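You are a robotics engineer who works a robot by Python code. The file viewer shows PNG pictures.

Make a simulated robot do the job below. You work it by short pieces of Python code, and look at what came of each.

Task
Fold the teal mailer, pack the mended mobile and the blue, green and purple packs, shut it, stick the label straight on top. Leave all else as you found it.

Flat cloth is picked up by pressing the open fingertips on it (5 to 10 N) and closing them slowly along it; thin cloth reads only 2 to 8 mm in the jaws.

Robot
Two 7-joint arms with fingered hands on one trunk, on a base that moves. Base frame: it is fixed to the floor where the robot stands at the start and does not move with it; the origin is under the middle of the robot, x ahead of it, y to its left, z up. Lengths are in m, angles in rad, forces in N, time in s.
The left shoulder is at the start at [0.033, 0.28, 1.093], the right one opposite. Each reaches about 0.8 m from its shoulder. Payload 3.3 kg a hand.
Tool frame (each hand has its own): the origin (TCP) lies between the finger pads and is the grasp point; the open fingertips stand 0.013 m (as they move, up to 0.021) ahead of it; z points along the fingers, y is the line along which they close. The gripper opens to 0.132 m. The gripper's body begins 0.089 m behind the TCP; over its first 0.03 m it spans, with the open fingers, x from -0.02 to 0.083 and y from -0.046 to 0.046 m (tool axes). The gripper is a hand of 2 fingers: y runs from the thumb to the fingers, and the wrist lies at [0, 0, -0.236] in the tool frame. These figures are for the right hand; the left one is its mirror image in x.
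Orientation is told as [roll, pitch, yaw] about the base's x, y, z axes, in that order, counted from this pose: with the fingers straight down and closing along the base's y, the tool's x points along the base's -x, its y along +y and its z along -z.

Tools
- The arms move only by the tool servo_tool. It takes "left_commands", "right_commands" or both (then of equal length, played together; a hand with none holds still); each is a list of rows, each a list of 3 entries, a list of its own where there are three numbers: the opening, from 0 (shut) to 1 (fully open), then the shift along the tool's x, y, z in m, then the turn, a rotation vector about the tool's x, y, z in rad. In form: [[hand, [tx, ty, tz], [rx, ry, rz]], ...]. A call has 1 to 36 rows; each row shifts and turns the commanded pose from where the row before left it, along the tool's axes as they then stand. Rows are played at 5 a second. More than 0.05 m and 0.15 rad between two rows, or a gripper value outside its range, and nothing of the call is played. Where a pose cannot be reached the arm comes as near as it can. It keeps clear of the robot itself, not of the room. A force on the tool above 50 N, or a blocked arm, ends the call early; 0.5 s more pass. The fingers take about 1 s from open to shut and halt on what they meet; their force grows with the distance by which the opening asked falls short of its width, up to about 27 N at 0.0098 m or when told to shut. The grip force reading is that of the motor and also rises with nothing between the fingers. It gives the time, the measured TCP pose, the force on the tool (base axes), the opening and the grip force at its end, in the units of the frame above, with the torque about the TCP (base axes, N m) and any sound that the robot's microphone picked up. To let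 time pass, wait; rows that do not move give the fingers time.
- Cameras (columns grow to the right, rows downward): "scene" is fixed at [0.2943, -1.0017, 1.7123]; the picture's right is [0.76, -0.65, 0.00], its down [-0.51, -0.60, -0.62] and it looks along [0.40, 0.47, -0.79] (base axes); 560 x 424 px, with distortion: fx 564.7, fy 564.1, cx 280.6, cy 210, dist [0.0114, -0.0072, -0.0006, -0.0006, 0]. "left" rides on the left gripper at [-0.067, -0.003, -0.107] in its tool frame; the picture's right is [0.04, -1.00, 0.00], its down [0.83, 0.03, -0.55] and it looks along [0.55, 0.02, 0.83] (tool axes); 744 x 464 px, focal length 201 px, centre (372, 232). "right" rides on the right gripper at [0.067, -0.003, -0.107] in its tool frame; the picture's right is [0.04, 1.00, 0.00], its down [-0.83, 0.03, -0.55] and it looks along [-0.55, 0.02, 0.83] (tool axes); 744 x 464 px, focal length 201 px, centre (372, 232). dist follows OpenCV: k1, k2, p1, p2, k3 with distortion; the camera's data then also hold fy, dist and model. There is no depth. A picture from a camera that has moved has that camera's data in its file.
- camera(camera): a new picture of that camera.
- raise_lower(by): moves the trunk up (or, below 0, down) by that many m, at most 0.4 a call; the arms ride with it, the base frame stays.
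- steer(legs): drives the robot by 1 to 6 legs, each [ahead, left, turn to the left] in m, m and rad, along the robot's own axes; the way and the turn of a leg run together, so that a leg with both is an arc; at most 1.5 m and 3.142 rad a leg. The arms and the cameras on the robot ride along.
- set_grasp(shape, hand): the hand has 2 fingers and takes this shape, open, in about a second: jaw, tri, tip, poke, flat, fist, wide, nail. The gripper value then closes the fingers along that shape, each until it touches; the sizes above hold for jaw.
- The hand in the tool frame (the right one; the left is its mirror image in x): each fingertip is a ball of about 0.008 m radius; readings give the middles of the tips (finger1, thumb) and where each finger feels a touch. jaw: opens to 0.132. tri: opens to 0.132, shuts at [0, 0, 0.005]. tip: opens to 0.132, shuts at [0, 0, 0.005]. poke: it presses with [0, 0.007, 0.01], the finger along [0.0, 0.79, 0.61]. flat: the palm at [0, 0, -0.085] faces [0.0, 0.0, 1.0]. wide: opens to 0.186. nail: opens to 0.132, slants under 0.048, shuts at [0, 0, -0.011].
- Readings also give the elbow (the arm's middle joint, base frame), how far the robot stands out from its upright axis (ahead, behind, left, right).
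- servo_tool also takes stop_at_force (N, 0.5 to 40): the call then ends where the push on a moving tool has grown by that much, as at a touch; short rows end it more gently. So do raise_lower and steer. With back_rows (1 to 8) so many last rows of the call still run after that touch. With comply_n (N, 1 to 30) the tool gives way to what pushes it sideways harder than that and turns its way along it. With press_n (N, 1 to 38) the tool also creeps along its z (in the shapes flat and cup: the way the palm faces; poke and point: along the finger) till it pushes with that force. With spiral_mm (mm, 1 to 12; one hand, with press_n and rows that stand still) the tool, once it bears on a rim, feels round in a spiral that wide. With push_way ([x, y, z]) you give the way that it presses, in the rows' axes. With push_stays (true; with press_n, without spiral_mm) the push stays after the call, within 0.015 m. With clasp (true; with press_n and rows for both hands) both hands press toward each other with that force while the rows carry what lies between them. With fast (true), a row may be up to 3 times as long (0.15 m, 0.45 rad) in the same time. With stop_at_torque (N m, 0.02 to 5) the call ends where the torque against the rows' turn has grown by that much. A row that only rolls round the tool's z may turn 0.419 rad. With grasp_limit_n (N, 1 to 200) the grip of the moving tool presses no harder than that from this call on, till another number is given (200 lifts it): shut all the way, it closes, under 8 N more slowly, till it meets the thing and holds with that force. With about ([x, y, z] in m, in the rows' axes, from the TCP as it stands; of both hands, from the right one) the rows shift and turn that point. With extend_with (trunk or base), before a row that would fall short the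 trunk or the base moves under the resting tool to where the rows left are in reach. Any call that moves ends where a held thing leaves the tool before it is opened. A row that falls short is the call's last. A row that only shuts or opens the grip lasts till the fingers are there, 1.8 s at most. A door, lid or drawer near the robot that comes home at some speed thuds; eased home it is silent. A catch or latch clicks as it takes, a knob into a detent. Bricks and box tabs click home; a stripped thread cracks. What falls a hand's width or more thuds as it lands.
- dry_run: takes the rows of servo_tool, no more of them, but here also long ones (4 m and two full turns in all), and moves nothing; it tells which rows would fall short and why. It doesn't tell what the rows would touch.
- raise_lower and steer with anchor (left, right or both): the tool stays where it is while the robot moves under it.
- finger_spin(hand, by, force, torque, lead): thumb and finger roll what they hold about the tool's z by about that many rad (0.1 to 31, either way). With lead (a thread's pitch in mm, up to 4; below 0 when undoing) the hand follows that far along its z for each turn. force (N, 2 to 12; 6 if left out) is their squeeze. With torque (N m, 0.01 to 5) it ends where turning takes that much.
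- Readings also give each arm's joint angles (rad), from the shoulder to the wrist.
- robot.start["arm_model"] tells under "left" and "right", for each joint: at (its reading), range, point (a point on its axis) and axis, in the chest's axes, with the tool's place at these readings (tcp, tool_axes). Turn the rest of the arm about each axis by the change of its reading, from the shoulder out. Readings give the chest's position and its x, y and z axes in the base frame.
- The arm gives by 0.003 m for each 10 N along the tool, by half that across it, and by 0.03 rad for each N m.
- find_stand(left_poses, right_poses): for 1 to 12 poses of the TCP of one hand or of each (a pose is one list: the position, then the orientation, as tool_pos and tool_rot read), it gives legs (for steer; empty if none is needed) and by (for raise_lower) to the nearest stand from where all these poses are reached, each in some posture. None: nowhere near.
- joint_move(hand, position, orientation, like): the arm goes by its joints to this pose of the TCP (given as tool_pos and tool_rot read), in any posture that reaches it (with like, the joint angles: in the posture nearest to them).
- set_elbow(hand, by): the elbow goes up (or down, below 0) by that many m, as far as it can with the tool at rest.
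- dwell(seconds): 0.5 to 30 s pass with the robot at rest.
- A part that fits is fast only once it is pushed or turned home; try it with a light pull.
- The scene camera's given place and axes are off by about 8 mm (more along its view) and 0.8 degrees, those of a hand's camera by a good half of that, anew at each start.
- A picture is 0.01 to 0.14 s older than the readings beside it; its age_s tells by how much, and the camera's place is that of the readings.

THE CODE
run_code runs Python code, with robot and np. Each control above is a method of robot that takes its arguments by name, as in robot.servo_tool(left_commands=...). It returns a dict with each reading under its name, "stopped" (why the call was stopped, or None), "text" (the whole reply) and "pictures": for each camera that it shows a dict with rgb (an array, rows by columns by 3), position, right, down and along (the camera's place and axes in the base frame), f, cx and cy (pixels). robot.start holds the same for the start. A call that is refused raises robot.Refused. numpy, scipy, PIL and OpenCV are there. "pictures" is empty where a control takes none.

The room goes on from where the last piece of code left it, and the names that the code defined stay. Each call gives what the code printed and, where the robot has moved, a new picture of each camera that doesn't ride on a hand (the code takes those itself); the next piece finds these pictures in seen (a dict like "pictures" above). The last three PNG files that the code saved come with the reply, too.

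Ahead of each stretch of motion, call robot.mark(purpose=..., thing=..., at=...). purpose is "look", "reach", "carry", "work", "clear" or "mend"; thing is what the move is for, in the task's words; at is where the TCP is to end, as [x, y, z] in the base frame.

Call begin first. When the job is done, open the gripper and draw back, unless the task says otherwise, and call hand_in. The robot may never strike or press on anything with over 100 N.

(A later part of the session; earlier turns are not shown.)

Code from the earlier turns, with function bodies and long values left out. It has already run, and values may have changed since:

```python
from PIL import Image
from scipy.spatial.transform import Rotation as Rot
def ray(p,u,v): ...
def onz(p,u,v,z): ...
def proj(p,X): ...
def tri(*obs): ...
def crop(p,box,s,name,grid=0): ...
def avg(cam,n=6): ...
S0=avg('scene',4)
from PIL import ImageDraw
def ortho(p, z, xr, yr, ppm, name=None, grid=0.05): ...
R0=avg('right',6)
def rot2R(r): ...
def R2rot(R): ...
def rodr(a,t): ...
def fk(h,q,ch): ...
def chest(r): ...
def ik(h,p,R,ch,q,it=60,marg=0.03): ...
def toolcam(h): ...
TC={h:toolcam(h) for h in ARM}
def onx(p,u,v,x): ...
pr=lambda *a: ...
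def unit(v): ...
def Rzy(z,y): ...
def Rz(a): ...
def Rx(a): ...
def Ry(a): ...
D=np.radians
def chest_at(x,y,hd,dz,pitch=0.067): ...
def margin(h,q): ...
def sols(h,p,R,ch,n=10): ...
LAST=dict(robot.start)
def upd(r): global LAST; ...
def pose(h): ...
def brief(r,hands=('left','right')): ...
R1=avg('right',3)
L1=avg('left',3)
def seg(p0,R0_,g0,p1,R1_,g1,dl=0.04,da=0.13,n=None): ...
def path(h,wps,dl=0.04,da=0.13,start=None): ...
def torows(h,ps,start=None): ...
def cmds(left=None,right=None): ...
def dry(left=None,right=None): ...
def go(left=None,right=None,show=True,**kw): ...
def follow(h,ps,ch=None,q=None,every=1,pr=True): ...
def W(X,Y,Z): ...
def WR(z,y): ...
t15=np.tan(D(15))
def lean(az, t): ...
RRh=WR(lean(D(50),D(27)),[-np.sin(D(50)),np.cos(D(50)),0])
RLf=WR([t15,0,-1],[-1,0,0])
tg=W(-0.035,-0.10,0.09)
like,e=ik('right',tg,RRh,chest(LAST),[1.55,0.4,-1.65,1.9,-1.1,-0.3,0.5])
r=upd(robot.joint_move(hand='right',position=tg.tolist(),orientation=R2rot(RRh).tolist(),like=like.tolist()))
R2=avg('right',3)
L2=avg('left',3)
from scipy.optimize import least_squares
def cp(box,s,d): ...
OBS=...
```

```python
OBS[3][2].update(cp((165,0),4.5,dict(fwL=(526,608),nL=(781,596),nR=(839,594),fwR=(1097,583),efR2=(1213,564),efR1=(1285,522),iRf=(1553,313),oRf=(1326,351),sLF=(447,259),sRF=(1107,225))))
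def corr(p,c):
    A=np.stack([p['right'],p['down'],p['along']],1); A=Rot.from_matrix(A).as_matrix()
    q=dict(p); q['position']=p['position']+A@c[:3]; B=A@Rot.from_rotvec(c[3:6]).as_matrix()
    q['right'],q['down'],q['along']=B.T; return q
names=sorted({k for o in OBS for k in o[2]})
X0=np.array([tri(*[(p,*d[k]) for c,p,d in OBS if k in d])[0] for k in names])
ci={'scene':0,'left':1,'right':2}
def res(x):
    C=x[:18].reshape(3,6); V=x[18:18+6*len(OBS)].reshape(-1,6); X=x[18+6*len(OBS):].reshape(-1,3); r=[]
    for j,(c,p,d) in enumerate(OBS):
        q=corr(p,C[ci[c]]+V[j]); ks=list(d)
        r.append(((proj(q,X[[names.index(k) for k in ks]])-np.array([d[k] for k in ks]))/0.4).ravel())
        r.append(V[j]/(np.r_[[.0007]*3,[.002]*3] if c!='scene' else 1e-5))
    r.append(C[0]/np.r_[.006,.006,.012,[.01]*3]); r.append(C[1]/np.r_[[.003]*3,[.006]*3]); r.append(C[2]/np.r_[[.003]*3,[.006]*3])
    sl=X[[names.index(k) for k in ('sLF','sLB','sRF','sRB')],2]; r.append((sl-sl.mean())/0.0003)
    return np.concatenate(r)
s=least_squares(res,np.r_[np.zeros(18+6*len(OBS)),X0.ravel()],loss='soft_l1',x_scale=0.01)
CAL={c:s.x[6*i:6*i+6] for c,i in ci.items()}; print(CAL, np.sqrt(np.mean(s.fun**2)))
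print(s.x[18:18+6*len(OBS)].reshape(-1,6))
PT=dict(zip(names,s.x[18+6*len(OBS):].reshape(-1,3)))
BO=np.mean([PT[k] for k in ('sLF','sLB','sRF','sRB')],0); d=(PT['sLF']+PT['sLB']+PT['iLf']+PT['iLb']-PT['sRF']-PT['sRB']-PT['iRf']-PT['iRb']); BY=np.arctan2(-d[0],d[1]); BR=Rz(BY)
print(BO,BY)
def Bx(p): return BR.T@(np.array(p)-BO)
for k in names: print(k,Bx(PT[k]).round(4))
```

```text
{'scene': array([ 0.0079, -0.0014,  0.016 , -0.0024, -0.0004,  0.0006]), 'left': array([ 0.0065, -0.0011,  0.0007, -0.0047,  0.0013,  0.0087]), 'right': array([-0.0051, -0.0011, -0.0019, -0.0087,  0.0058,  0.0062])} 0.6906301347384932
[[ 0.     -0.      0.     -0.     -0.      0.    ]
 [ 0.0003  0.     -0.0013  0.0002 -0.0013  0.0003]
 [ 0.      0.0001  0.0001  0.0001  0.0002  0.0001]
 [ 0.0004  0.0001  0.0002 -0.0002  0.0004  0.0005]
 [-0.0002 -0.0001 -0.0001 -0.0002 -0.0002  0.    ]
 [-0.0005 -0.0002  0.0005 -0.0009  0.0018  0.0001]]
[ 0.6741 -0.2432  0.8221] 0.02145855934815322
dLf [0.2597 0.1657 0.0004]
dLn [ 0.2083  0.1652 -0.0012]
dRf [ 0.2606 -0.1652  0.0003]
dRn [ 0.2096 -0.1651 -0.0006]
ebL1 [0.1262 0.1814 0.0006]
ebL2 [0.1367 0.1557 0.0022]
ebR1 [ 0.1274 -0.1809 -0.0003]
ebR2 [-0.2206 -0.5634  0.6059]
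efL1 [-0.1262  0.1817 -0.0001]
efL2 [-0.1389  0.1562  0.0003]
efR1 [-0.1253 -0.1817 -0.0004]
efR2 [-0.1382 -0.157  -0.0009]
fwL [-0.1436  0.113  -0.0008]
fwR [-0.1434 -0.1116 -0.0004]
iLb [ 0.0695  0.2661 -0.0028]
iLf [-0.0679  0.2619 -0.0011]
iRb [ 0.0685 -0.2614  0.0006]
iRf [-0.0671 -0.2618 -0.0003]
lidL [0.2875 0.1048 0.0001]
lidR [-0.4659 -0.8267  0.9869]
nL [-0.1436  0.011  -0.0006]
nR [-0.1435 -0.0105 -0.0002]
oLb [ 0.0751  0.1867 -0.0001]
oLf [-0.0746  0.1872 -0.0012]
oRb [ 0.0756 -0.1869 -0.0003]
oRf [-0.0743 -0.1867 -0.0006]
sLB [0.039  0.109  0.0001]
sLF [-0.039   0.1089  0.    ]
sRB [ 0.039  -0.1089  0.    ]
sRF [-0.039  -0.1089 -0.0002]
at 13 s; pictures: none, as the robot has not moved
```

```python
def cam(c,n=2):
    return corr(avg(c,n),CAL[c])
def leanXY(ax,ay): return unit([np.tan(D(ax)),np.tan(D(ay)),-1])
RRh=WR(leanXY(7,25),[0,1,0])
pr_=path('right',[(W(0.0,-0.055,0.03),RRh,0.0)]); follow('right',pr_,every=2); dry(right=pr_)
follow('right',path('right',[(W(0.0,-0.055,0.012),RRh,0.0)]),every=10)
# finger joints of the nail shape in the tool frame
Lc=corr(dict(TC['left']),CAL['left'])
for nm,u,v,x in [('tip',330+322/4,940/4,0),('j3',330+487/4,903/4,-.009),('j2',330+713/4,1058/4,-.0115),('tipf',315,238,0),('j3f',271.5,235.5,-.009),('j2f',207,280,-.0115)]:
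    print(nm,onx(Lc,u-.5,v-.5,x))
```

```text
0 [ 1.62  0.4  -1.63  1.92 -1.13 -0.25  0.73] e 0.0 m 0.34 elb [ 0.55 -0.64  1.2 ]
2 [ 1.56  0.36 -1.62  1.77 -1.11 -0.19  0.85] e 0.0 m 0.36 elb [ 0.55 -0.63  1.18]
4 [ 1.49  0.32 -1.6   1.61 -1.08 -0.14  0.98] e 0.0 m 0.38 elb [ 0.55 -0.62  1.16]
6 [ 1.43  0.28 -1.57  1.44 -1.06 -0.08  1.09] e 0.0 m 0.41 elb [ 0.55 -0.6   1.15]
DRY 7 every row is in reach
right fingertips at the last pose, as now bent (base frame): [[0.67, -0.229, 0.879], [0.681, -0.363, 0.817]]
0 [ 1.61  0.4  -1.64  1.92 -1.12 -0.26  0.72] e 0.0 m 0.34 elb [ 0.55 -0.64  1.19]
6 [ 1.39  0.27 -1.58  1.41 -1.03 -0.09  1.06] e 0.0 m 0.44 elb [ 0.55 -0.6   1.13]
tip [ 0.     -0.0277 -0.0105]
j3 [-0.009  -0.0483 -0.0164]
j2 [-0.0115 -0.0588 -0.0498]
tipf [ 0.      0.0291 -0.0094]
j3f [-0.009   0.0488 -0.0183]
j2f [-0.0115  0.0597 -0.0519]
at 13 s; pictures: scene
```

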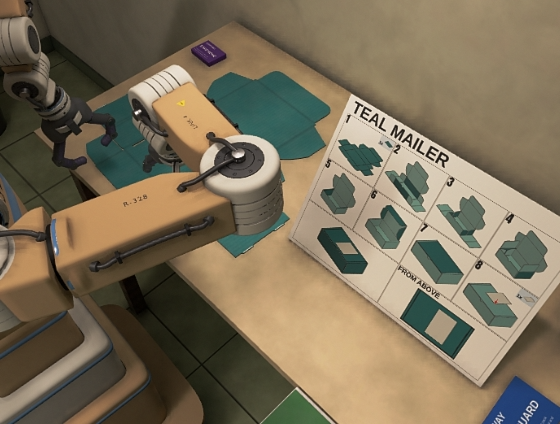

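```python
def at(tip,R,loc): return np.array(tip)-R@np.array(loc)
NF=np.array([0,0.0283,-0.0105]); NT=np.array([0,-0.0285,-0.0105])
RLf=WR(leanXY(8,0),[-1,0,0])
pr_=[(p,R,max(0,1-0.4*(i+1))) for i,(p,R,g) in enumerate(path('right',[(W(0.005,-0.055,0.024),RRh,0.0)]))]
pl=path('left',[(at(W(-0.161,0.07,0.018),RLf,NF),RLf,0.3,len(pr_))])
robot.mark(purpose='reach',thing='teal mailer',at=W(0.005,-0.055,0.012).tolist())
r=go(left=pl,right=pr_)
p,R=pose('right')
r=go(right=path('right',[(p+[0,0,-0.022],None)],dl=0.004),stop_at_force=5); print(r['text'])
p,R=pose('right'); print([Bx(p+R@np.array(t)) for t in r['right_fingertips']])
```

```text
t 15.3 stopped: None
  left [0.5412, -0.1753, 0.8327] [-0.142, -0.005, 1.593] F [0.9, 0.1, 0.1] gap 0.039 g 0.1 q [ 1.78  0.04 -2.04  2.02 -1.13 -0.16  0.35]
  right [0.6833, -0.3033, 0.8568] [0.385, -0.129, 0.025] F [0.0, -11.2, 29.8] gap 0.0814 g 0.2 q [ 1.45  0.23 -1.55  1.39 -1.13 -0.09  1.09]
  > right_touch: [-, [0.0046, -0.0617, 0.0107]]
  > left joints allow a turn about the tool's z of: [3.491, -2.618]
  > right joints allow a turn about the tool's z of: [2.094, -4.538]
  err left [ 0.0001  0.0007 -0.001 ] 0.006
  err right [ 0.003  -0.0052  0.0107] 0.049
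t 16.4 stopped: stopped in row 3 (right hand): the force on the tool changed by as much as was asked; the commanded pose now lies on the row's line, as far along as the tool got
  right [0.6859, -0.3044, 0.8553] [0.36, -0.129, 0.021] F [0.0, 0.1, 3.0] gap 0.0616 g 0.2 q [ 1.46  0.22 -1.56  1.38 -1.14 -0.09  1.1 ]
  > right_touch: [-, [0.0057, -0.0553, 0.0129]]
  > right joints allow a turn about the tool's z of: [2.094, -4.538]
  > stopped in row 3 (right hand): the force on the tool changed by as much as was asked; the commanded pose now lies on the row's line, as far along as the tool got
  err right [ 0.0026 -0.0011  0.0205] 0.026
t: 16.4
left_tool_pos: [0.5417, -0.1749, 0.834]
left_tool_rot: [-0.144, -0.002, 1.593]
left_force: [0.4, 0.7, 0.5]
left_torque: [0.01, 0.02, 0.0]
left_finger_gap: 0.039
left_grasp_force: 0.1
left_shape: nail
left_fingertips: [[0.0002, 0.0283, -0.0103], [0.0008, -0.0285, -0.0109]]
left_joint angles: [1.784, 0.045, -2.037, 2.035, -1.133, -0.168, 0.363]
left_elbow: [0.5359, -0.0081, 1.2364]
right_tool_pos: [0.6859, -0.3044, 0.8553]
right_tool_rot: [0.36, -0.129, 0.021]
right_force: [0.0, 0.1, 3.0]
right_torque: [-0.19, -0.05, 0.07]
right_finger_gap: 0.0616
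right_grasp_force: 0.2
right_shape: jaw
right_fingertips: [[0.0006, 0.0295, 0.0052], [-0.0008, -0.0498, 0.0055]]
right_touch: [-, [0.0057, -0.0553, 0.0129]]
right_joint angles: [1.463, 0.218, -1.559, 1.384, -1.145, -0.094, 1.105]
right_elbow: [0.5548, -0.5918, 1.1526]
right joints allow a turn about the tool's z of: [2.094, -4.538]
trunk travel left (down, up): [-0.474, 0.287]
robot x, y, heading: [0.2322, -0.2851, 0.033]
stands out: [0.478, 0.308, 0.344, 0.376]
chest position: [0.2405, -0.2844, 1.1915]
chest axes: [[0.999, 0.0316, -0.0304], [-0.0316, 0.9995, 0.0004], [0.0304, 0.0005, 0.9995]]
stopped in row 3 (right hand): the force on the tool changed by as much as was asked; the commanded pose now lies on the row's line, as far along as the tool got
[array([ 0.0092, -0.032 ,  0.0386]), array([ 0.0142, -0.1061,  0.0108])]
at 16 s; pictures: scene
```

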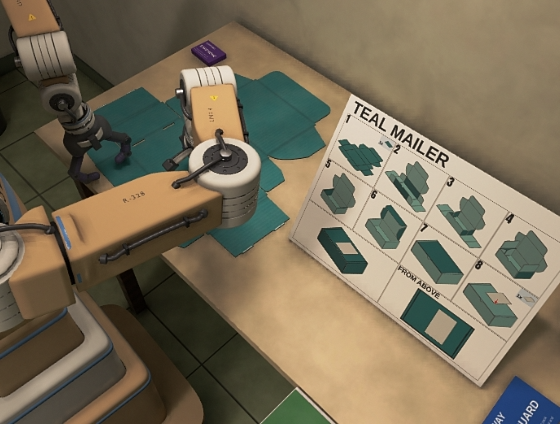

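```python
DX,DY,HW,EY,EL,HO,TS,HI,LD,LY,DF,TK=0.075,0.1165,0.0685,0.112,0.0695,0.0705,0.007,0.068,0.145,0.105,0.060,0.065
ANG=dict(f=0,b=0,efL=0,efR=0,ebL=0,ebR=0,oL=0,tL=0,iL=0,oR=0,tR=0,iR=0,lid=0,dL=0,dR=0,tk=0)
def panels(a=None,**kw):
    a=dict(a or ANG); a.update(kw); a={k:D(v) for k,v in a.items()}; Pn={}
    Pn['base']=np.array([[-DX,-DY,0],[DX,-DY,0],[DX,DY,0],[-DX,DY,0]])
    Y=np.array([0,1.,0]); X=np.array([1.,0,0])
    for nm,s in (('f',-1),('b',1)):
        o=np.array([s*DX,0,0]); u=np.array([s*np.cos(a[nm]),0,np.sin(a[nm])]); n=np.array([-s*np.sin(a[nm]),0,np.cos(a[nm])])
        Pn[nm]=np.array([o-EY*Y,o+EY*Y,o+EY*Y+HW*u,o-EY*Y+HW*u])
        for sd,t in (('L',1),('R',-1)):
            e=a['e'+nm+sd]; v=t*Y*np.cos(e)+n*np.sin(e); oo=o+t*EY*Y
            Pn['e'+nm+sd]=np.array([oo+i*u+j*v for i,j in [(0.003,0),(0.003,0.065),(0.007,EL),(0.0515,EL),(0.064,0.044),(0.067,0)]])
        if nm=='b':
            o2=o+HW*u; t2=a['b']+a['lid']; u2=np.array([np.cos(t2),0,np.sin(t2)]); n2=np.array([-np.sin(t2),0,np.cos(t2)])
            Pn['lid']=np.array([o2-LY*Y,o2+LY*Y,o2+LY*Y+LD*u2,o2-LY*Y+LD*u2])
            for sd,t in (('L',1),('R',-1)):
                e=a['d'+sd]; v=t*Y*np.cos(e)+n2*np.sin(e)
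                Pn['d'+sd]=np.array([o2+t*LY*Y+i*u2+j*v for i,j in [(0.002,0),(0.007,0.013),(0.018,0.027),(0.038,0.043),(0.065,DF),(0.1165,DF),(0.139,0)]])
            o3=o2+LD*u2; t3=t2+a['tk']; u3=np.array([np.cos(t3),0,np.sin(t3)])
            Pn['tk']=np.array([o3+i*u3+j*Y for i,j in [(0,-.1),(0.048,-.1),(0.06,-.094),(TK,-.082),(TK,.082),(0.06,.094),(0.048,.1),(0,.1)]])
    for sd,t in (('L',1),('R',-1)):
        o=t*DY*Y; th=0
        for nm,l,w in (('o',HO,DX),('t',TS,0.071),('i',HI,0.0685)):
            th+=a[nm+sd]; u=np.array([0,t*np.cos(th),np.sin(th)])
            Pn[nm+sd]=np.array([o-w*X,o+w*X,o+w*X+l*u,o-w*X+l*u]); o=o+l*u
        for s in (-1,1): Pn[f's{sd}{s}']=np.array([[s*0.024,t*0.109,0],[s*0.054,t*0.109,0]])
    return Pn
def overlay(p,name,box=None,s=2,only=None,pts=None,**kw):
    box=box or (0,0,p['rgb'].shape[1],p['rgb'].shape[0])
    im=Image.fromarray(p['rgb']).crop(box); im=im.resize((int(im.width*s),int(im.height*s)),Image.BICUBIC); d=ImageDraw.Draw(im)
    for k,v in panels(**kw).items():
        if only is not None and k not in only: continue
        w=BO+v@BR.T
        for a_,b_ in zip(w,np.roll(w,-1,0)):
            L=a_+np.linspace(0,1,12)[:,None]*(b_-a_); L=L[(L-p['position'])@p['along']>0.01]
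            if len(L)>1:
                uv=(proj(p,L)-np.array(box[:2])+.5)*s; d.line([tuple(x) for x in uv],fill=(255,60,60),width=1)
    for q in (pts or []):
        u,v=((proj(p,q)-np.array(box[:2])+.5)*s)[0]; d.ellipse([u-3,v-3,u+3,v+3],outline=(255,255,0))
    im.save(name)
def look(**kw):
    global Lp,Rp,Sp
    Lp=cam('left'); Rp=cam('right'); Sp=cam('scene')
    overlay(Lp,'l.png',**kw); overlay(Rp,'r.png',**kw); overlay(Sp,'s.png',box=(40,0,380,290),s=4,**kw)
look()
```

```text
at 19 s; pictures: l.png, r.png, s.png
```

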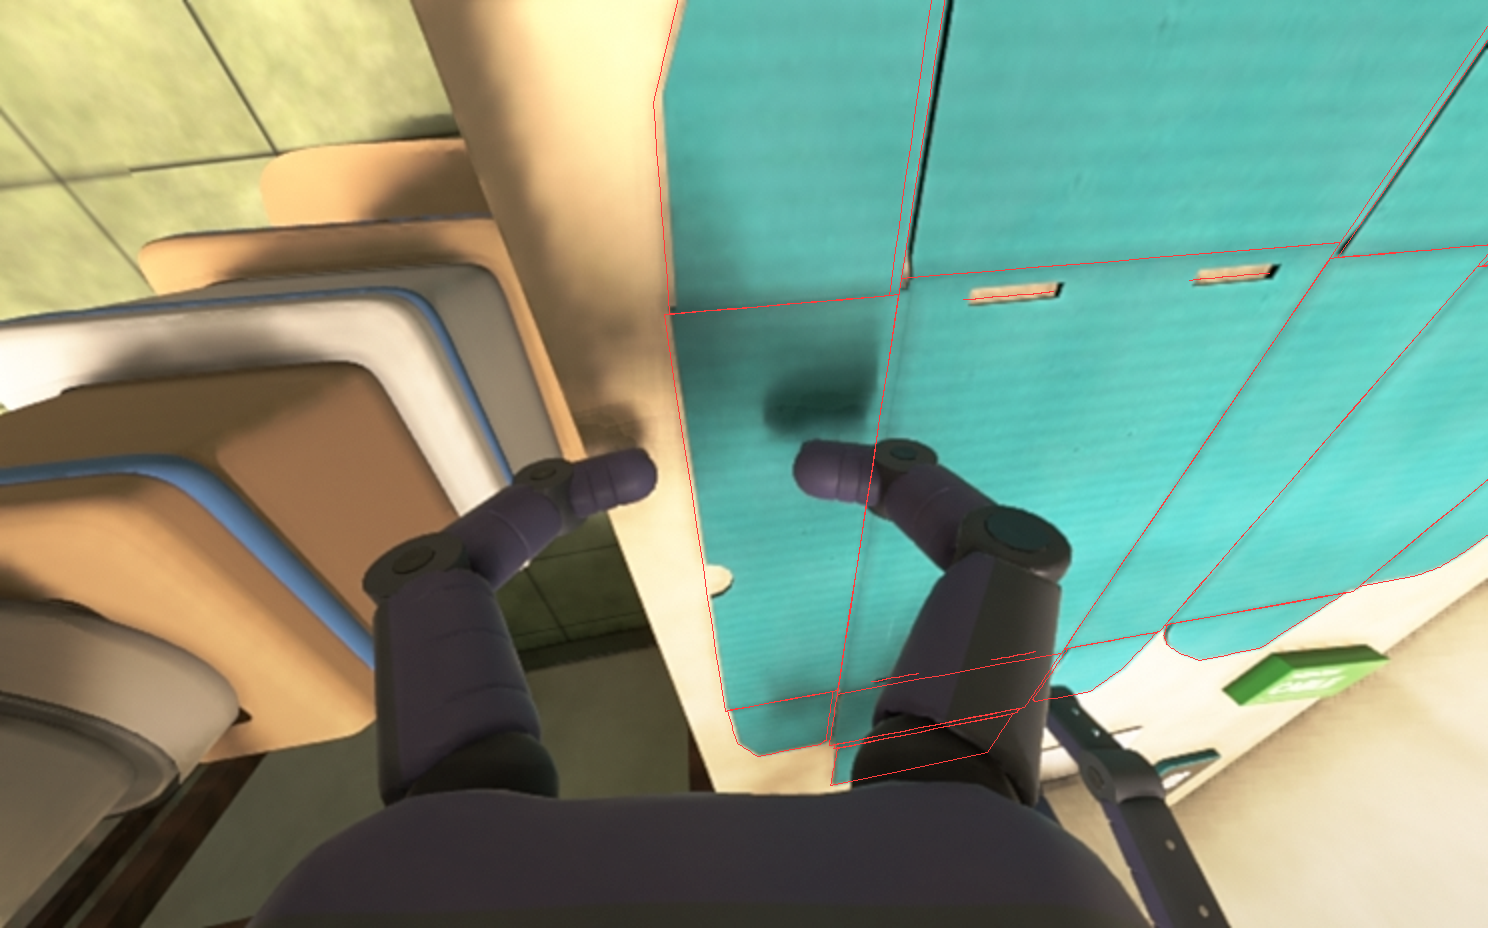

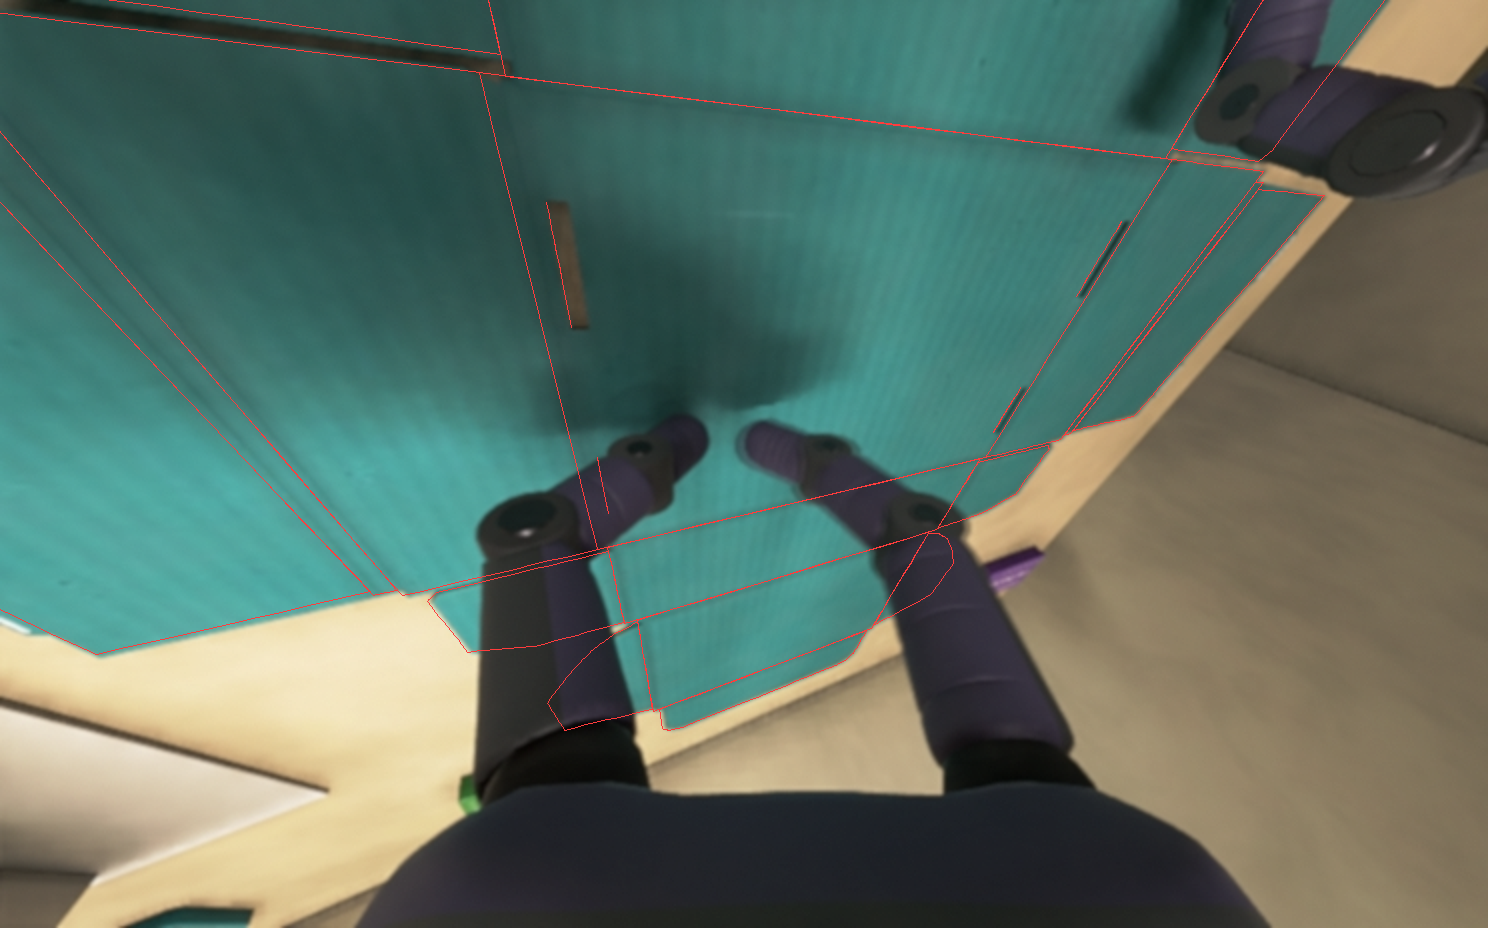

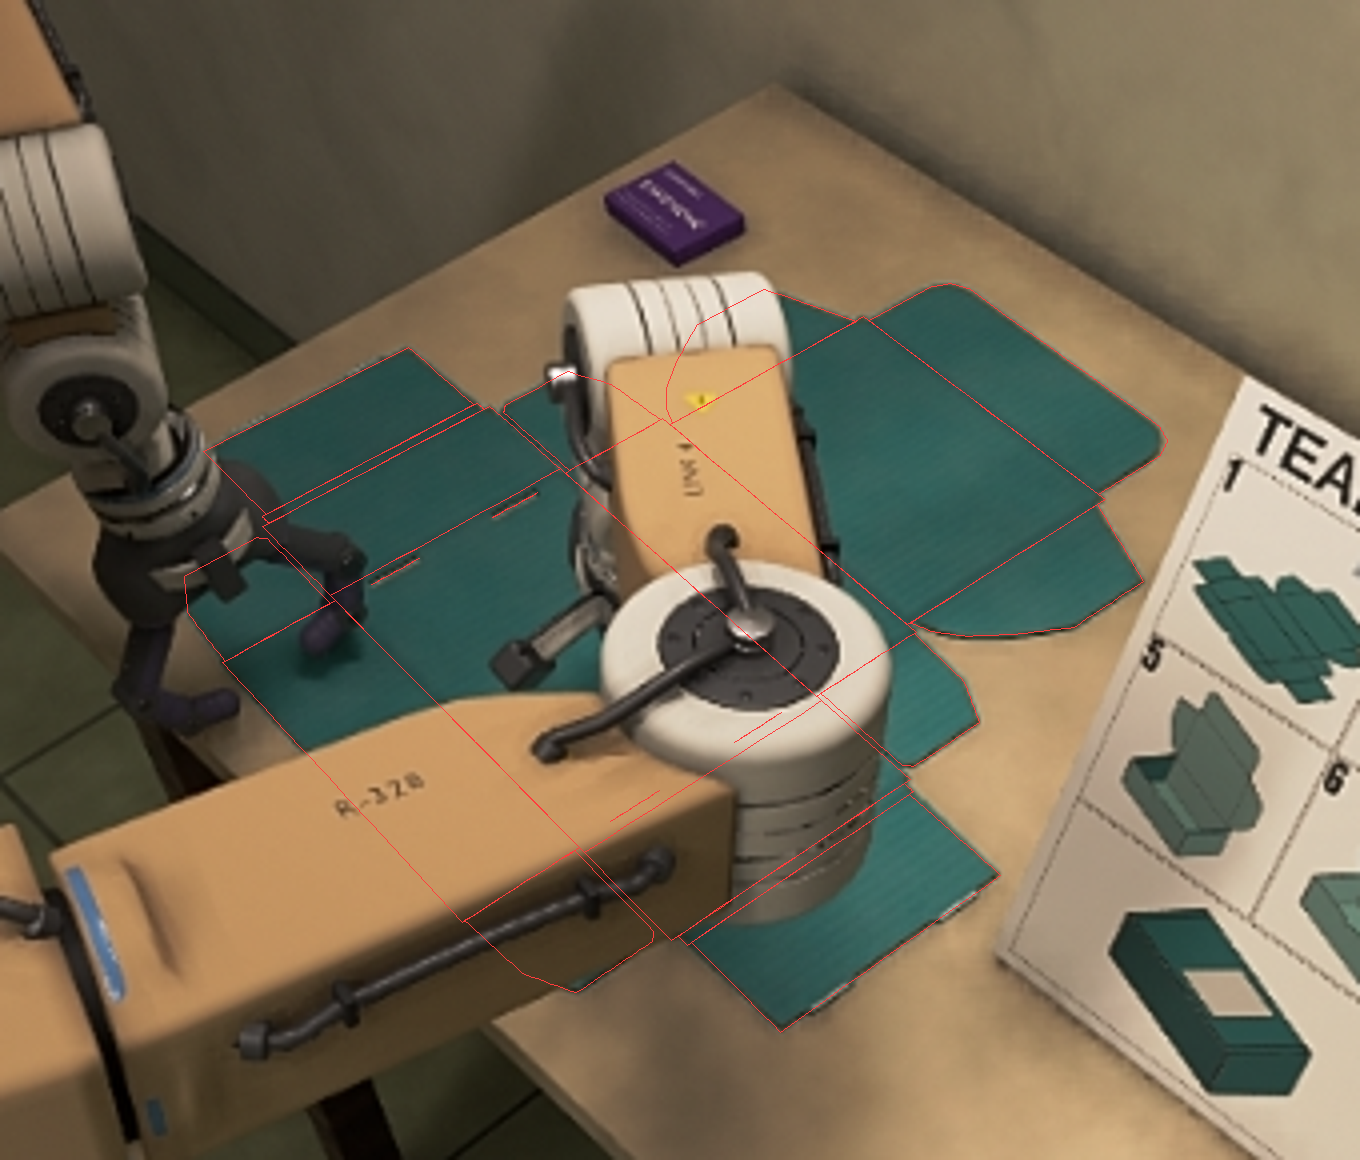

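```python
r=robot.camera(camera='scene'); print(r.keys()); print(r['text'][:300])
print(open('now.json').read()[:1500])
```

```text
dict_keys(['stopped', 'text', 'taken', 'pictures'])
taken
{"scene": "pics/054_scene"}
at 19 s; pictures: none, as the robot has not moved
```

```python
def tips(h):
    p,R=pose(h); return [Bx(p+R@np.array(t)).round(4) for t in LAST[h+'_fingertips']]
def wloc(h,v): return (pose(h)[1].T@np.array(v,float)).tolist()
robot.mark(purpose='work',thing='teal mailer',at=W(0.012,-0.058,0.016).tolist())
p,R=pose('right')
r=go(right=path('right',[(p+[0,0,-0.024],None,0.0)],dl=0.004),stop_at_force=4); print(tips('right'))
if r['right_finger_gap']<0.01 and r['stopped']:
    r=upd(robot.servo_tool(right_commands=[[0,[0,0,0],[0,0,0]]]*3,press_n=12,push_way=wloc('right',[0,0,-1]),push_stays=True)); brief(r); print(tips('right'))
```

```text
t 20.9 stopped: stopped in row 6 (right hand): the force on the tool changed by as much as was asked; the commanded pose now lies on the row's line, as far along as the tool got
  right [0.6843, -0.3048, 0.839] [0.373, -0.128, 0.023] F [0.6, 0.7, -0.1] gap 0.0 g 27.1 q [ 1.42  0.22 -1.57  1.37 -1.1  -0.11  1.07]
  > right joints allow a turn about the tool's z of: [2.094, -4.538]
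  > stopped in row 6 (right hand): the force on the tool changed by as much as was asked; the commanded pose now lies on the row's line, as far along as the tool got
  err right [-0.0016 -0.0004  0.0077] 0.013
[array([ 0.0089, -0.0566,  0.014 ]), array([ 0.0093, -0.0654,  0.0123])]
t 21.8 stopped: None
  left [0.5403, -0.1763, 0.8328] [-0.144, -0.002, 1.593] F [0.6, 0.5, -0.8] gap 0.039 g 0.2 q [ 1.78  0.04 -2.04  2.03 -1.13 -0.17  0.36]
  right [0.6846, -0.3046, 0.8368] [0.376, -0.129, 0.022] F [-1.9, -3.0, 12.5] gap 0.0 g 27.0 q [ 1.42  0.22 -1.57  1.36 -1.1  -0.11  1.06]
  > left_mean force: [-0.13, -0.03, -0.29]
  > right_mean force: [-0.91, -2.07, 7.66]
  > right joints allow a turn about the tool's z of: [2.094, -4.538]
[array([ 0.0096, -0.0554,  0.0117]), array([ 0.0102, -0.0654,  0.0109])]
at 22 s; pictures: scene
```

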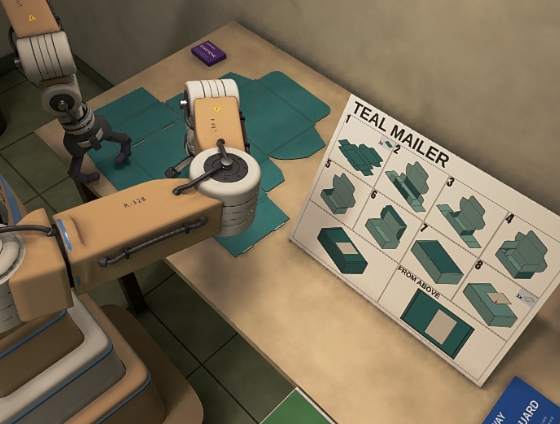

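```python
robot.mark(purpose='reach',thing='teal mailer',at=at(W(-0.148,0.07,0.009),RLf,NF).tolist())
r=go(left=path('left',[(at(W(-0.158,0.07,0.004),RLf,NF),RLf,0.3)],dl=0.003),stop_at_force=2.5); print(tips('left'),r.get('left_touch'))
p,R=pose('left')
r=go(left=path('left',[(p+BR@[0.010,0,0],None)],dl=0.002),press_n=3,push_way=wloc('left',[0,0,-1])); print(tips('left'),r['right_force'])
Lp=cam('left'); overlay(Lp,'l.png',box=(240,150,480,330),s=6,only=[])
Sp=cam('scene'); overlay(Sp,'s.png',box=(40,100,170,230),s=8,only=[])
```

```text
t 23.8 stopped: stopped in row 5 (left hand): the force on the tool changed by as much as was asked; the commanded pose now lies on the row's line, as far along as the tool got
  left [0.5456, -0.1746, 0.8217] [-0.144, -0.002, 1.593] F [0.8, -0.5, 1.0] gap 0.0391 g 0.1 q [ 1.75  0.04 -2.06  1.99 -1.12 -0.19  0.32]
  > left_touch: [[-0.0002, 0.0293, -0.0028], -]
  > left joints allow a turn about the tool's z of: [3.491, -2.793]
  > stopped in row 5 (left hand): the force on the tool changed by as much as was asked; the commanded pose now lies on the row's line, as far along as the tool got
  err left [0.0015 0.0014 0.002 ] 0.005
[array([-0.1551,  0.0715,  0.0076]), array([-0.1004,  0.0705,  0.0144])] [[-0.0002, 0.0293, -0.0028], None]
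t 25.1 stopped: None
  left [0.5531, -0.1757, 0.8207] [-0.138, -0.004, 1.593] F [-1.3, -0.7, 3.3] gap 0.0397 g 0.1 q [ 1.75  0.05 -2.06  1.95 -1.11 -0.16  0.28]
  > left_touch: [[0.0005, 0.0278, -0.0038], -]
  > left joints allow a turn about the tool's z of: [3.316, -2.793]
  err left [-0.0025 -0.0013 -0.001 ] 0.006
[array([-0.1486,  0.0701,  0.0054]), array([-0.0928,  0.0692,  0.0133])] [-0.7, -2.4, 10.5]
at 25 s; pictures: scene, l.png, s.png
```

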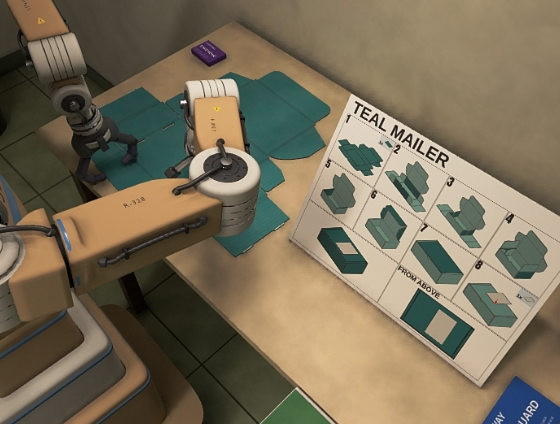

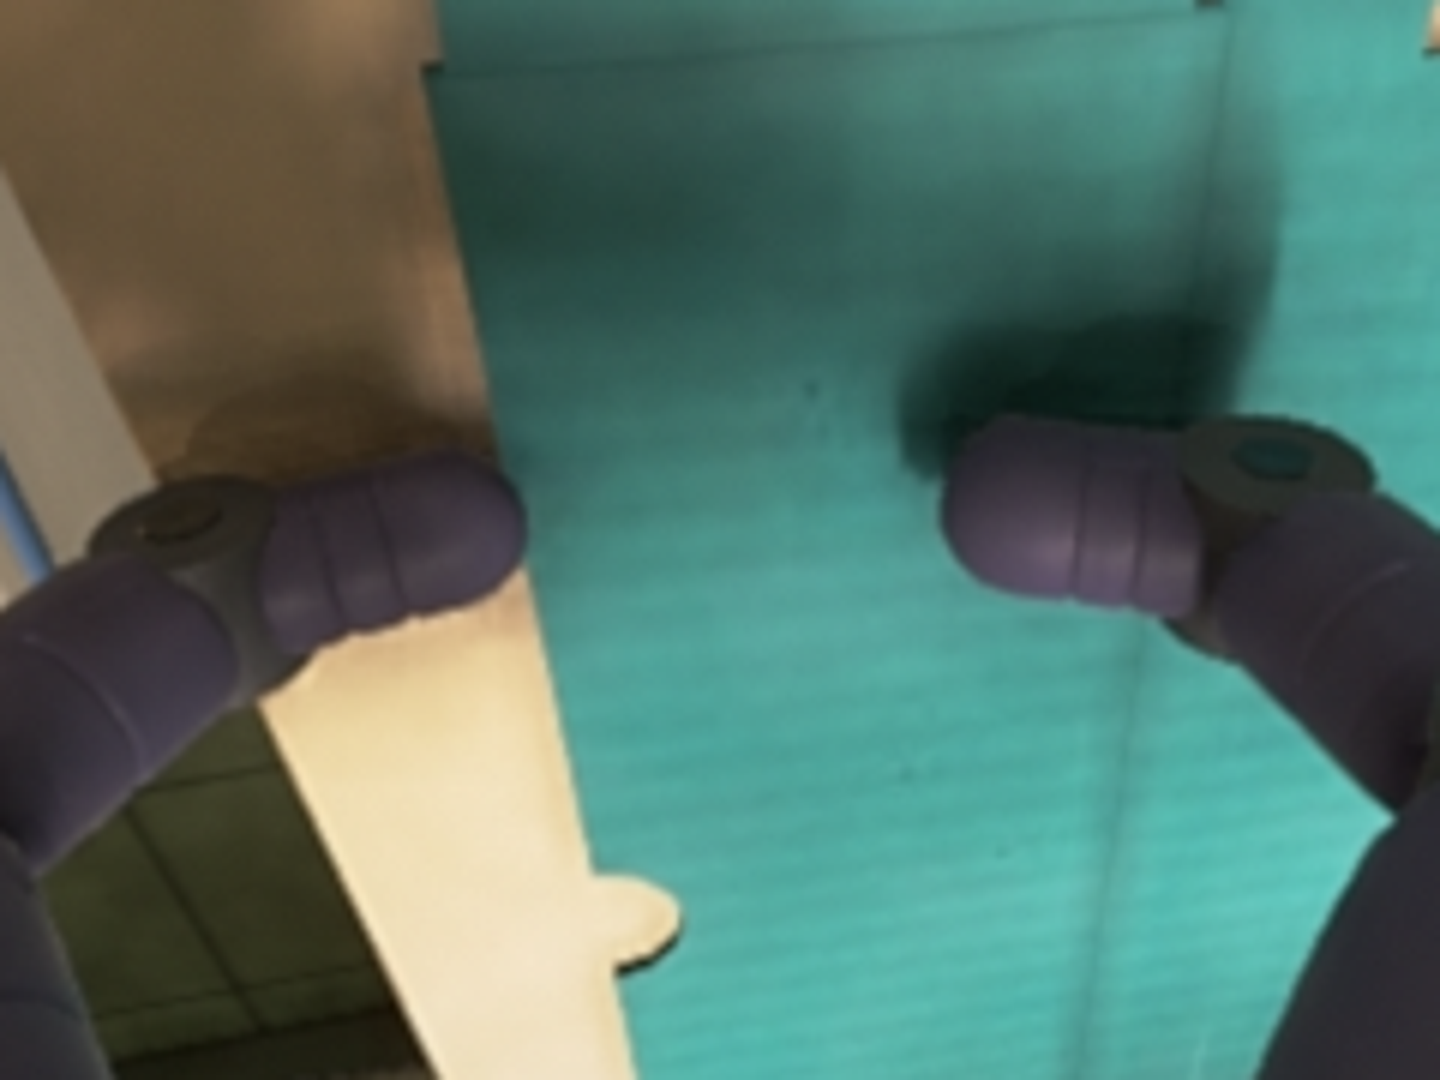

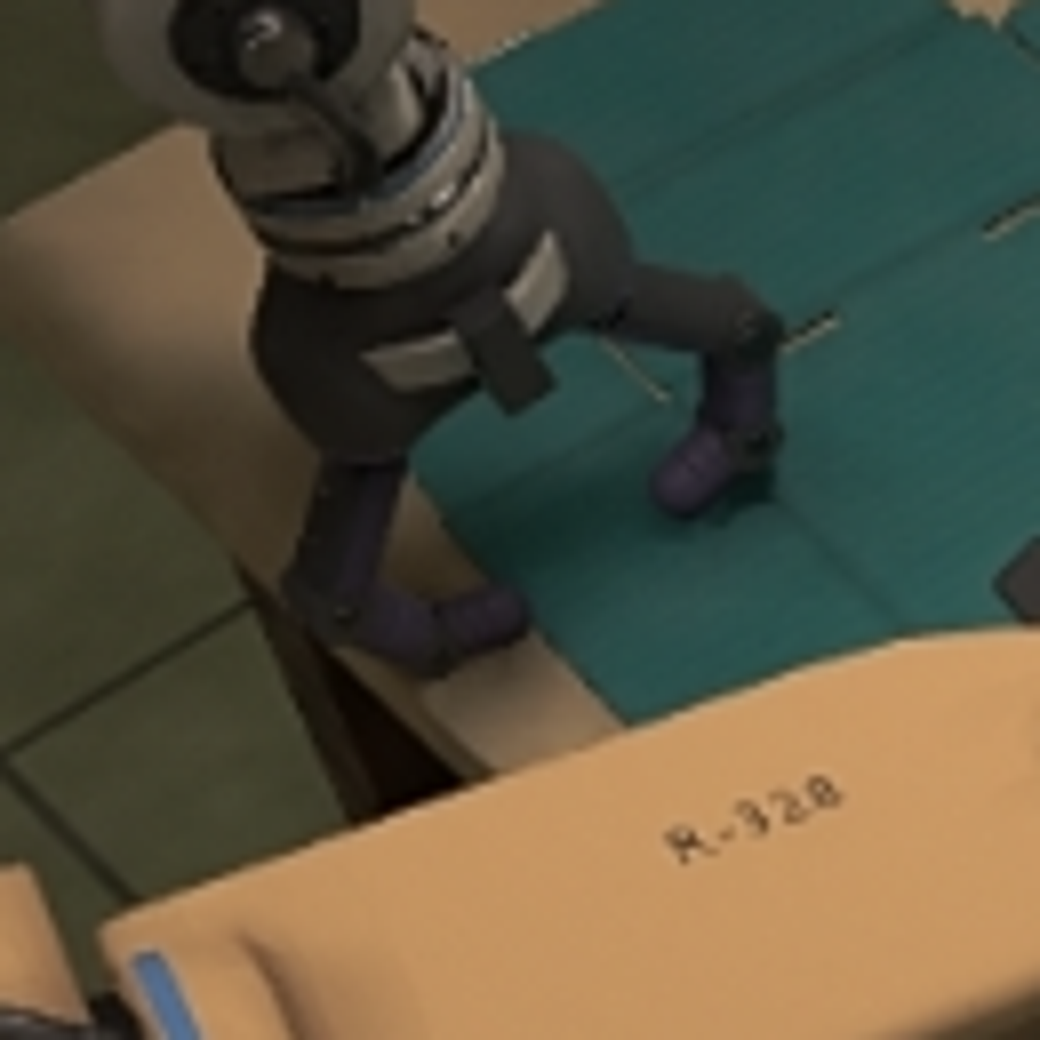

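```python
robot.mark(purpose='work',thing='teal mailer',at=(pose('left')[0]+[0.004,0,0.012]).tolist())
p,R=pose('left')
r=go(left=path('left',[(p+BR@[0.003,0,0],None)],dl=0.001),press_n=2,push_way=wloc('left',[0,0,-1])); print(tips('left'),r['right_force'],r['left_fingertips'],r['left_torque'])
Lp=cam('left'); overlay(Lp,'l.png',box=(240,150,480,330),s=6,only=['f'])
```

```text
t 26.2 stopped: None
  left [0.5565, -0.1755, 0.8219] [-0.138, -0.004, 1.593] F [-4.2, -0.1, 4.3] gap 0.0416 g 0.0 q [ 1.75  0.05 -2.06  1.94 -1.11 -0.16  0.26]
  > left_touch: [[-0.0004, 0.0258, -0.0058], -]
  > left joints allow a turn about the tool's z of: [3.316, -2.793]
  err left [0.0004 0.0001 0.0012] 0.0
[array([-0.1472,  0.0702,  0.0054]), array([-0.0894,  0.0694,  0.0145])] [-1.0, -1.9, 11.4] [[0.0, 0.03, -0.0099], [0.0008, -0.0285, -0.0109]] [-0.02, 0.07, -0.04]
at 26 s; pictures: scene, l.png
```

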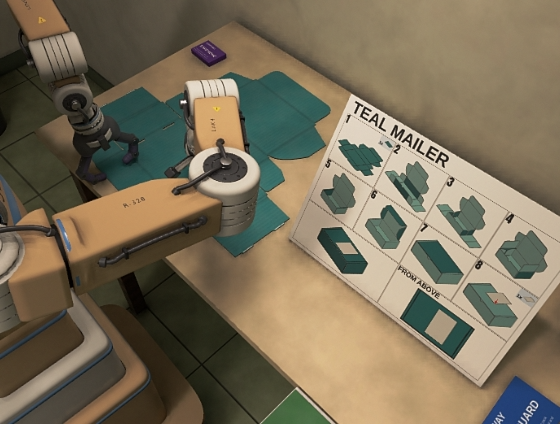

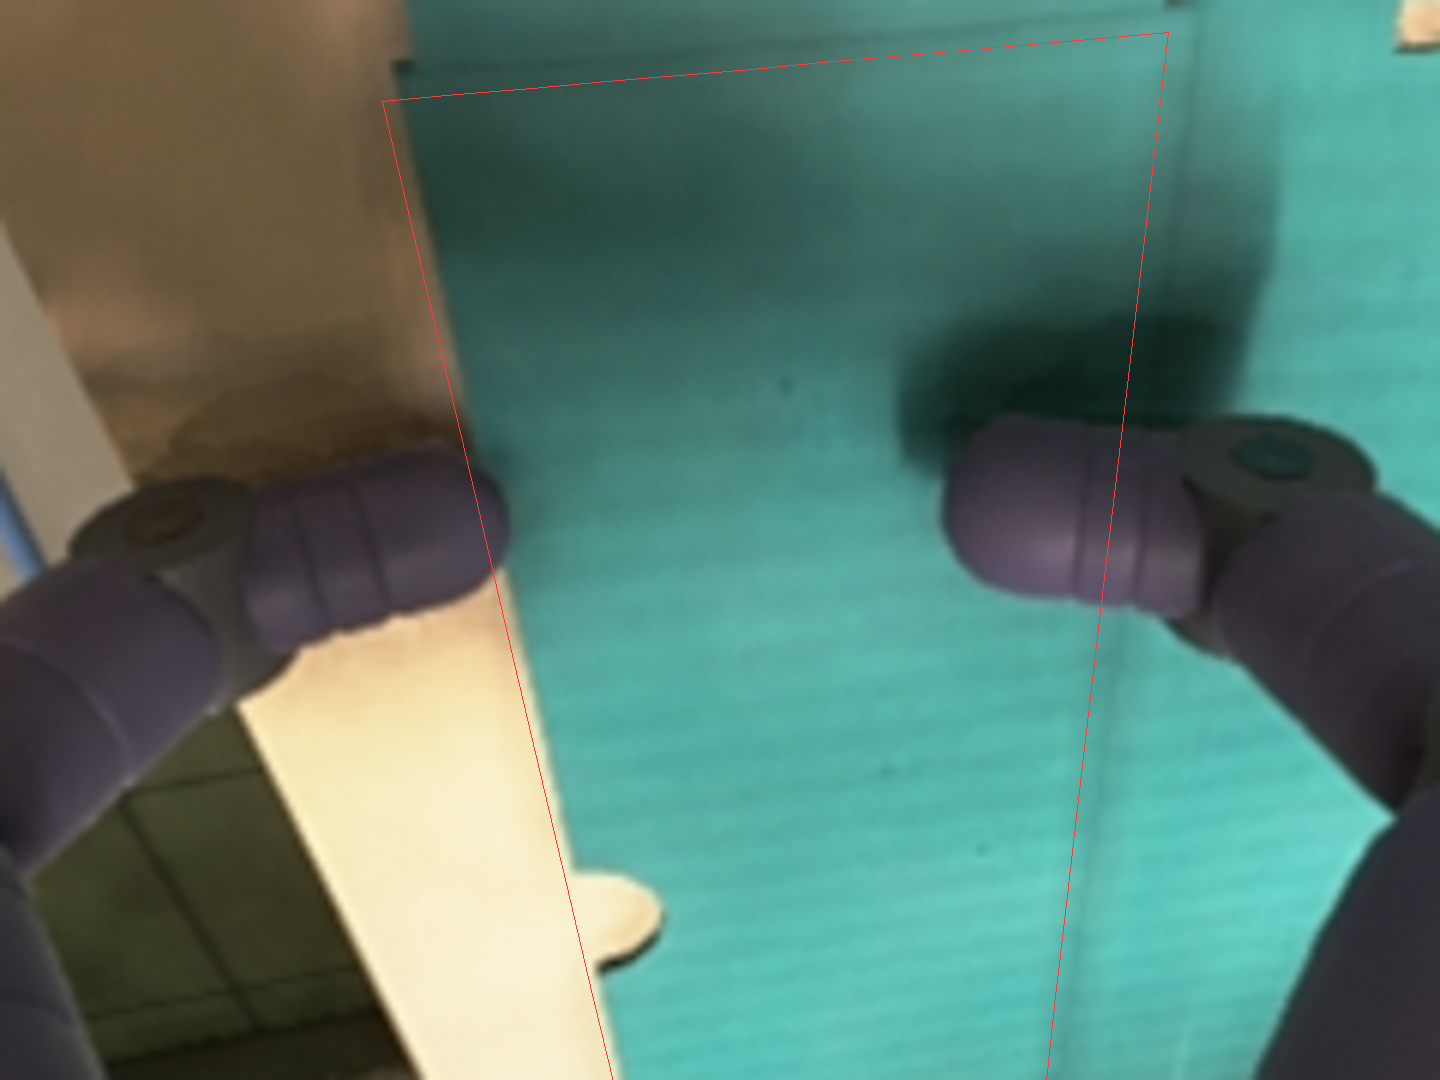

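```python
p,R=pose('left')
wp=[(p+BR@[0.0685*(1-np.cos(a))+0.0005+0.003*np.sin(a),0,0.0685*np.sin(a)],None,None,1) for a in D(np.array([1.5,3.5,6,9,12]))]
r=go(left=path('left',wp)); print(tips('left'),r['right_force'],r['left_fingertips'],r['left_torque'])
Lp=cam('left'); overlay(Lp,'l.png',box=(240,100,480,380),s=4,only=['f'])
```

```text
t 27.6 stopped: None
  left [0.5605, -0.1743, 0.8346] [-0.138, -0.004, 1.593] F [-0.2, 0.0, 0.0] gap 0.0374 g 0.0 q [ 1.78  0.06 -2.04  1.96 -1.12 -0.13  0.27]
  > left joints allow a turn about the tool's z of: [3.316, -2.793]
  err left [ 0.0014  0.0011 -0.0015] 0.0
[array([-0.1387,  0.0713,  0.0197]), array([-0.0854,  0.0705,  0.0272])] [0.9, -2.0, 11.4] [[0.0, 0.0253, -0.0108], [0.0008, -0.0285, -0.0109]] [0.05, 0.0, 0.01]
at 28 s; pictures: scene, l.png
```

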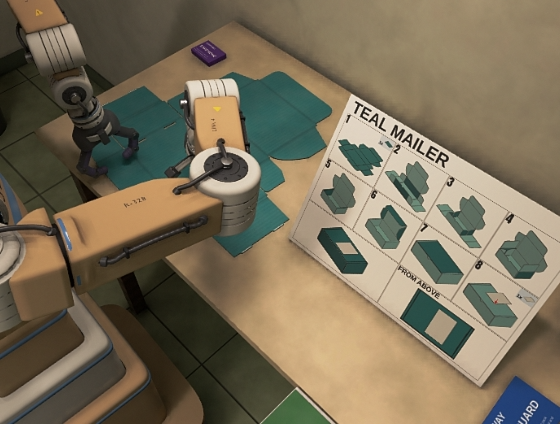

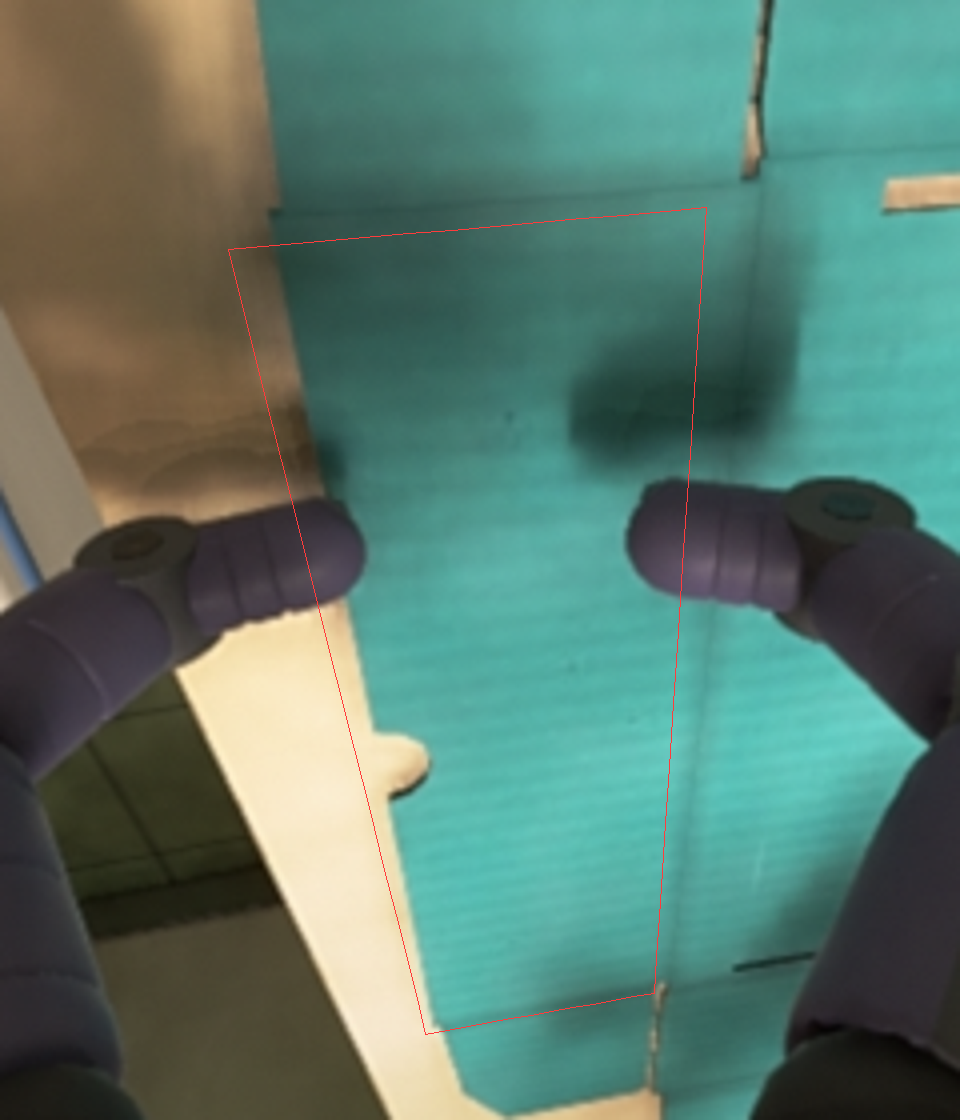

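```python
Lp=cam('left'); Rp=cam('right'); Sp=cam('scene')
def teal(rgb):
    f=rgb.astype(float); return (f[...,1]-f[...,0])/(f.sum(-1)+30)
from scipy.ndimage import map_coordinates, gaussian_filter
def outline_pts(Pn,keys):
    # (panel, edge index) free edges
    E=[]
    for k,idx in keys:
        v=Pn[k]
        for i in idx:
            a_,b_=v[i],v[(i+1)%len(v)]
            for t in (0.2,0.4,0.6,0.8): E.append((a_+t*(b_-a_),b_-a_))
    return E
FREE=[('f',[2]),('efL',[2,3,4]),('efR',[2,3,4]),('ebL',[2,3]),('ebR',[2,3]),('iL',[1,3]),('iR',[1,2,3]),('dL',[4,5]),('dR',[4,5]),('tk',[0,3,6])]
def fitflat(views,keys=FREE,rad=12):
    global BO,BY,BR
    for it,rd in enumerate((rad,6,3)):
        E=outline_pts(panels(),keys); M=[]
        for p in views:
            T=gaussian_filter(teal(p['rgb']),0.7); V=gaussian_filter(p['rgb'].astype(float).mean(-1),0.7)
            for q,dv in E:
                w=W(*q)
                if (w-p['position'])@p['along']<0.02: continue
                u=proj(p,w)[0]; t=unit(proj(p,w+BR@dv*0.01)[0]-u); n=np.array([-t[1],t[0]])
                if not(rd+3<u[0]<T.shape[1]-rd-3 and rd+3<u[1]<T.shape[0]-rd-3): continue
                s_=np.arange(-rd-2,rd+2.01,0.25); pr=map_coordinates(T,[u[1]+s_*n[1],u[0]+s_*n[0]],order=1)
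                if pr.max()<0.1 or pr.min()>-0.02: continue
                g=np.abs(np.gradient(pr)); i=g.argmax(); M.append((p,q,u+s_[i]*n,n))
        def f(x): return np.array([(proj(p,np.r_[x[:2],BO[2]]+Rz(x[2])@q)[0]-u)@n for p,q,u,n in M])
        s=least_squares(f,[BO[0],BO[1],BY],loss='cauchy',f_scale=1.0,x_scale=0.01)
        BO=np.r_[s.x[:2],BO[2]]; BY=s.x[2]; BR=Rz(BY)
    print('fit',BO,BY,len(M),np.median(np.abs(s.fun)))
fitflat([Lp,Rp,Sp])
Sc=corr(S0,CAL['scene']); L1c=corr(L1,CAL['left']); L2c=corr(L2,CAL['left']); R1c=corr(R1,CAL['right']); R0c=corr(R0,CAL['right']); R2c=corr(R2,CAL['right'])
TZ=0.820
E=np.array([onz(L1c,392/2-.25,332/2-.25,TZ),onz(L1c,636/2,308/2,TZ),onz(L1c,1000/2,270/2,TZ),onz(L1c,1240/2,247/2,TZ),onz(L2c,500/2,0,TZ),onz(L2c,734/2,790/2,TZ),onz(R2c,1147/2,488/2,TZ),onz(R2c,1149/2,50/2,TZ),onz(R1c,650/2,176/2,TZ),onz(R1c,1480/2,167/2,TZ)])
print(E); print(np.polyfit(E[:,1],E[:,0],1))
print('far',onz(Sc,700/3,63/3,TZ),onz(R1c,1200/2,622/2,TZ),onz(R1c,330/2,640/2,TZ))
print('column',tri((L2c,358/2,357/2),(L1c,668/2,440/2)),tri((L2c,400/2,292/2),(L1c,657/2,371/2)),tri((L2c,492/2,224/2),(L1c,650/2,322/2)))
overlay(Lp,'l.png')
```

```text
fit [ 0.6789 -0.2408  0.8221] 0.005041551799274353 125 0.715431982720362
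[[ 0.4759  0.0486  0.82  ]
 [ 0.4937 -0.1918  0.82  ]
 [ 0.5208 -0.5232  0.82  ]
 [ 0.5358 -0.7266  0.82  ]
 [ 0.4869 -0.0567  0.82  ]
 [ 0.5322 -0.6474  0.82  ]
 [ 0.4746  0.052   0.82  ]
 [ 0.5053 -0.3261  0.82  ]
 [ 0.5398 -0.7582  0.82  ]
 [ 0.4884 -0.0967  0.82  ]]
[-0.0785  0.48  ]
far [1.0656 0.0937 0.82  ] [1.0744 0.0994 0.82  ] [ 1.1979 -1.3177  0.82  ]
column (array([ 0.3163, -0.1811,  0.7087]), [0.0278, 0.0278]) (array([ 0.3503, -0.1559,  0.6195]), [0.0048, 0.0048]) (array([ 0.3847, -0.1196,  0.4558]), [0.0025, 0.0025])
at 28 s; pictures: l.png
```

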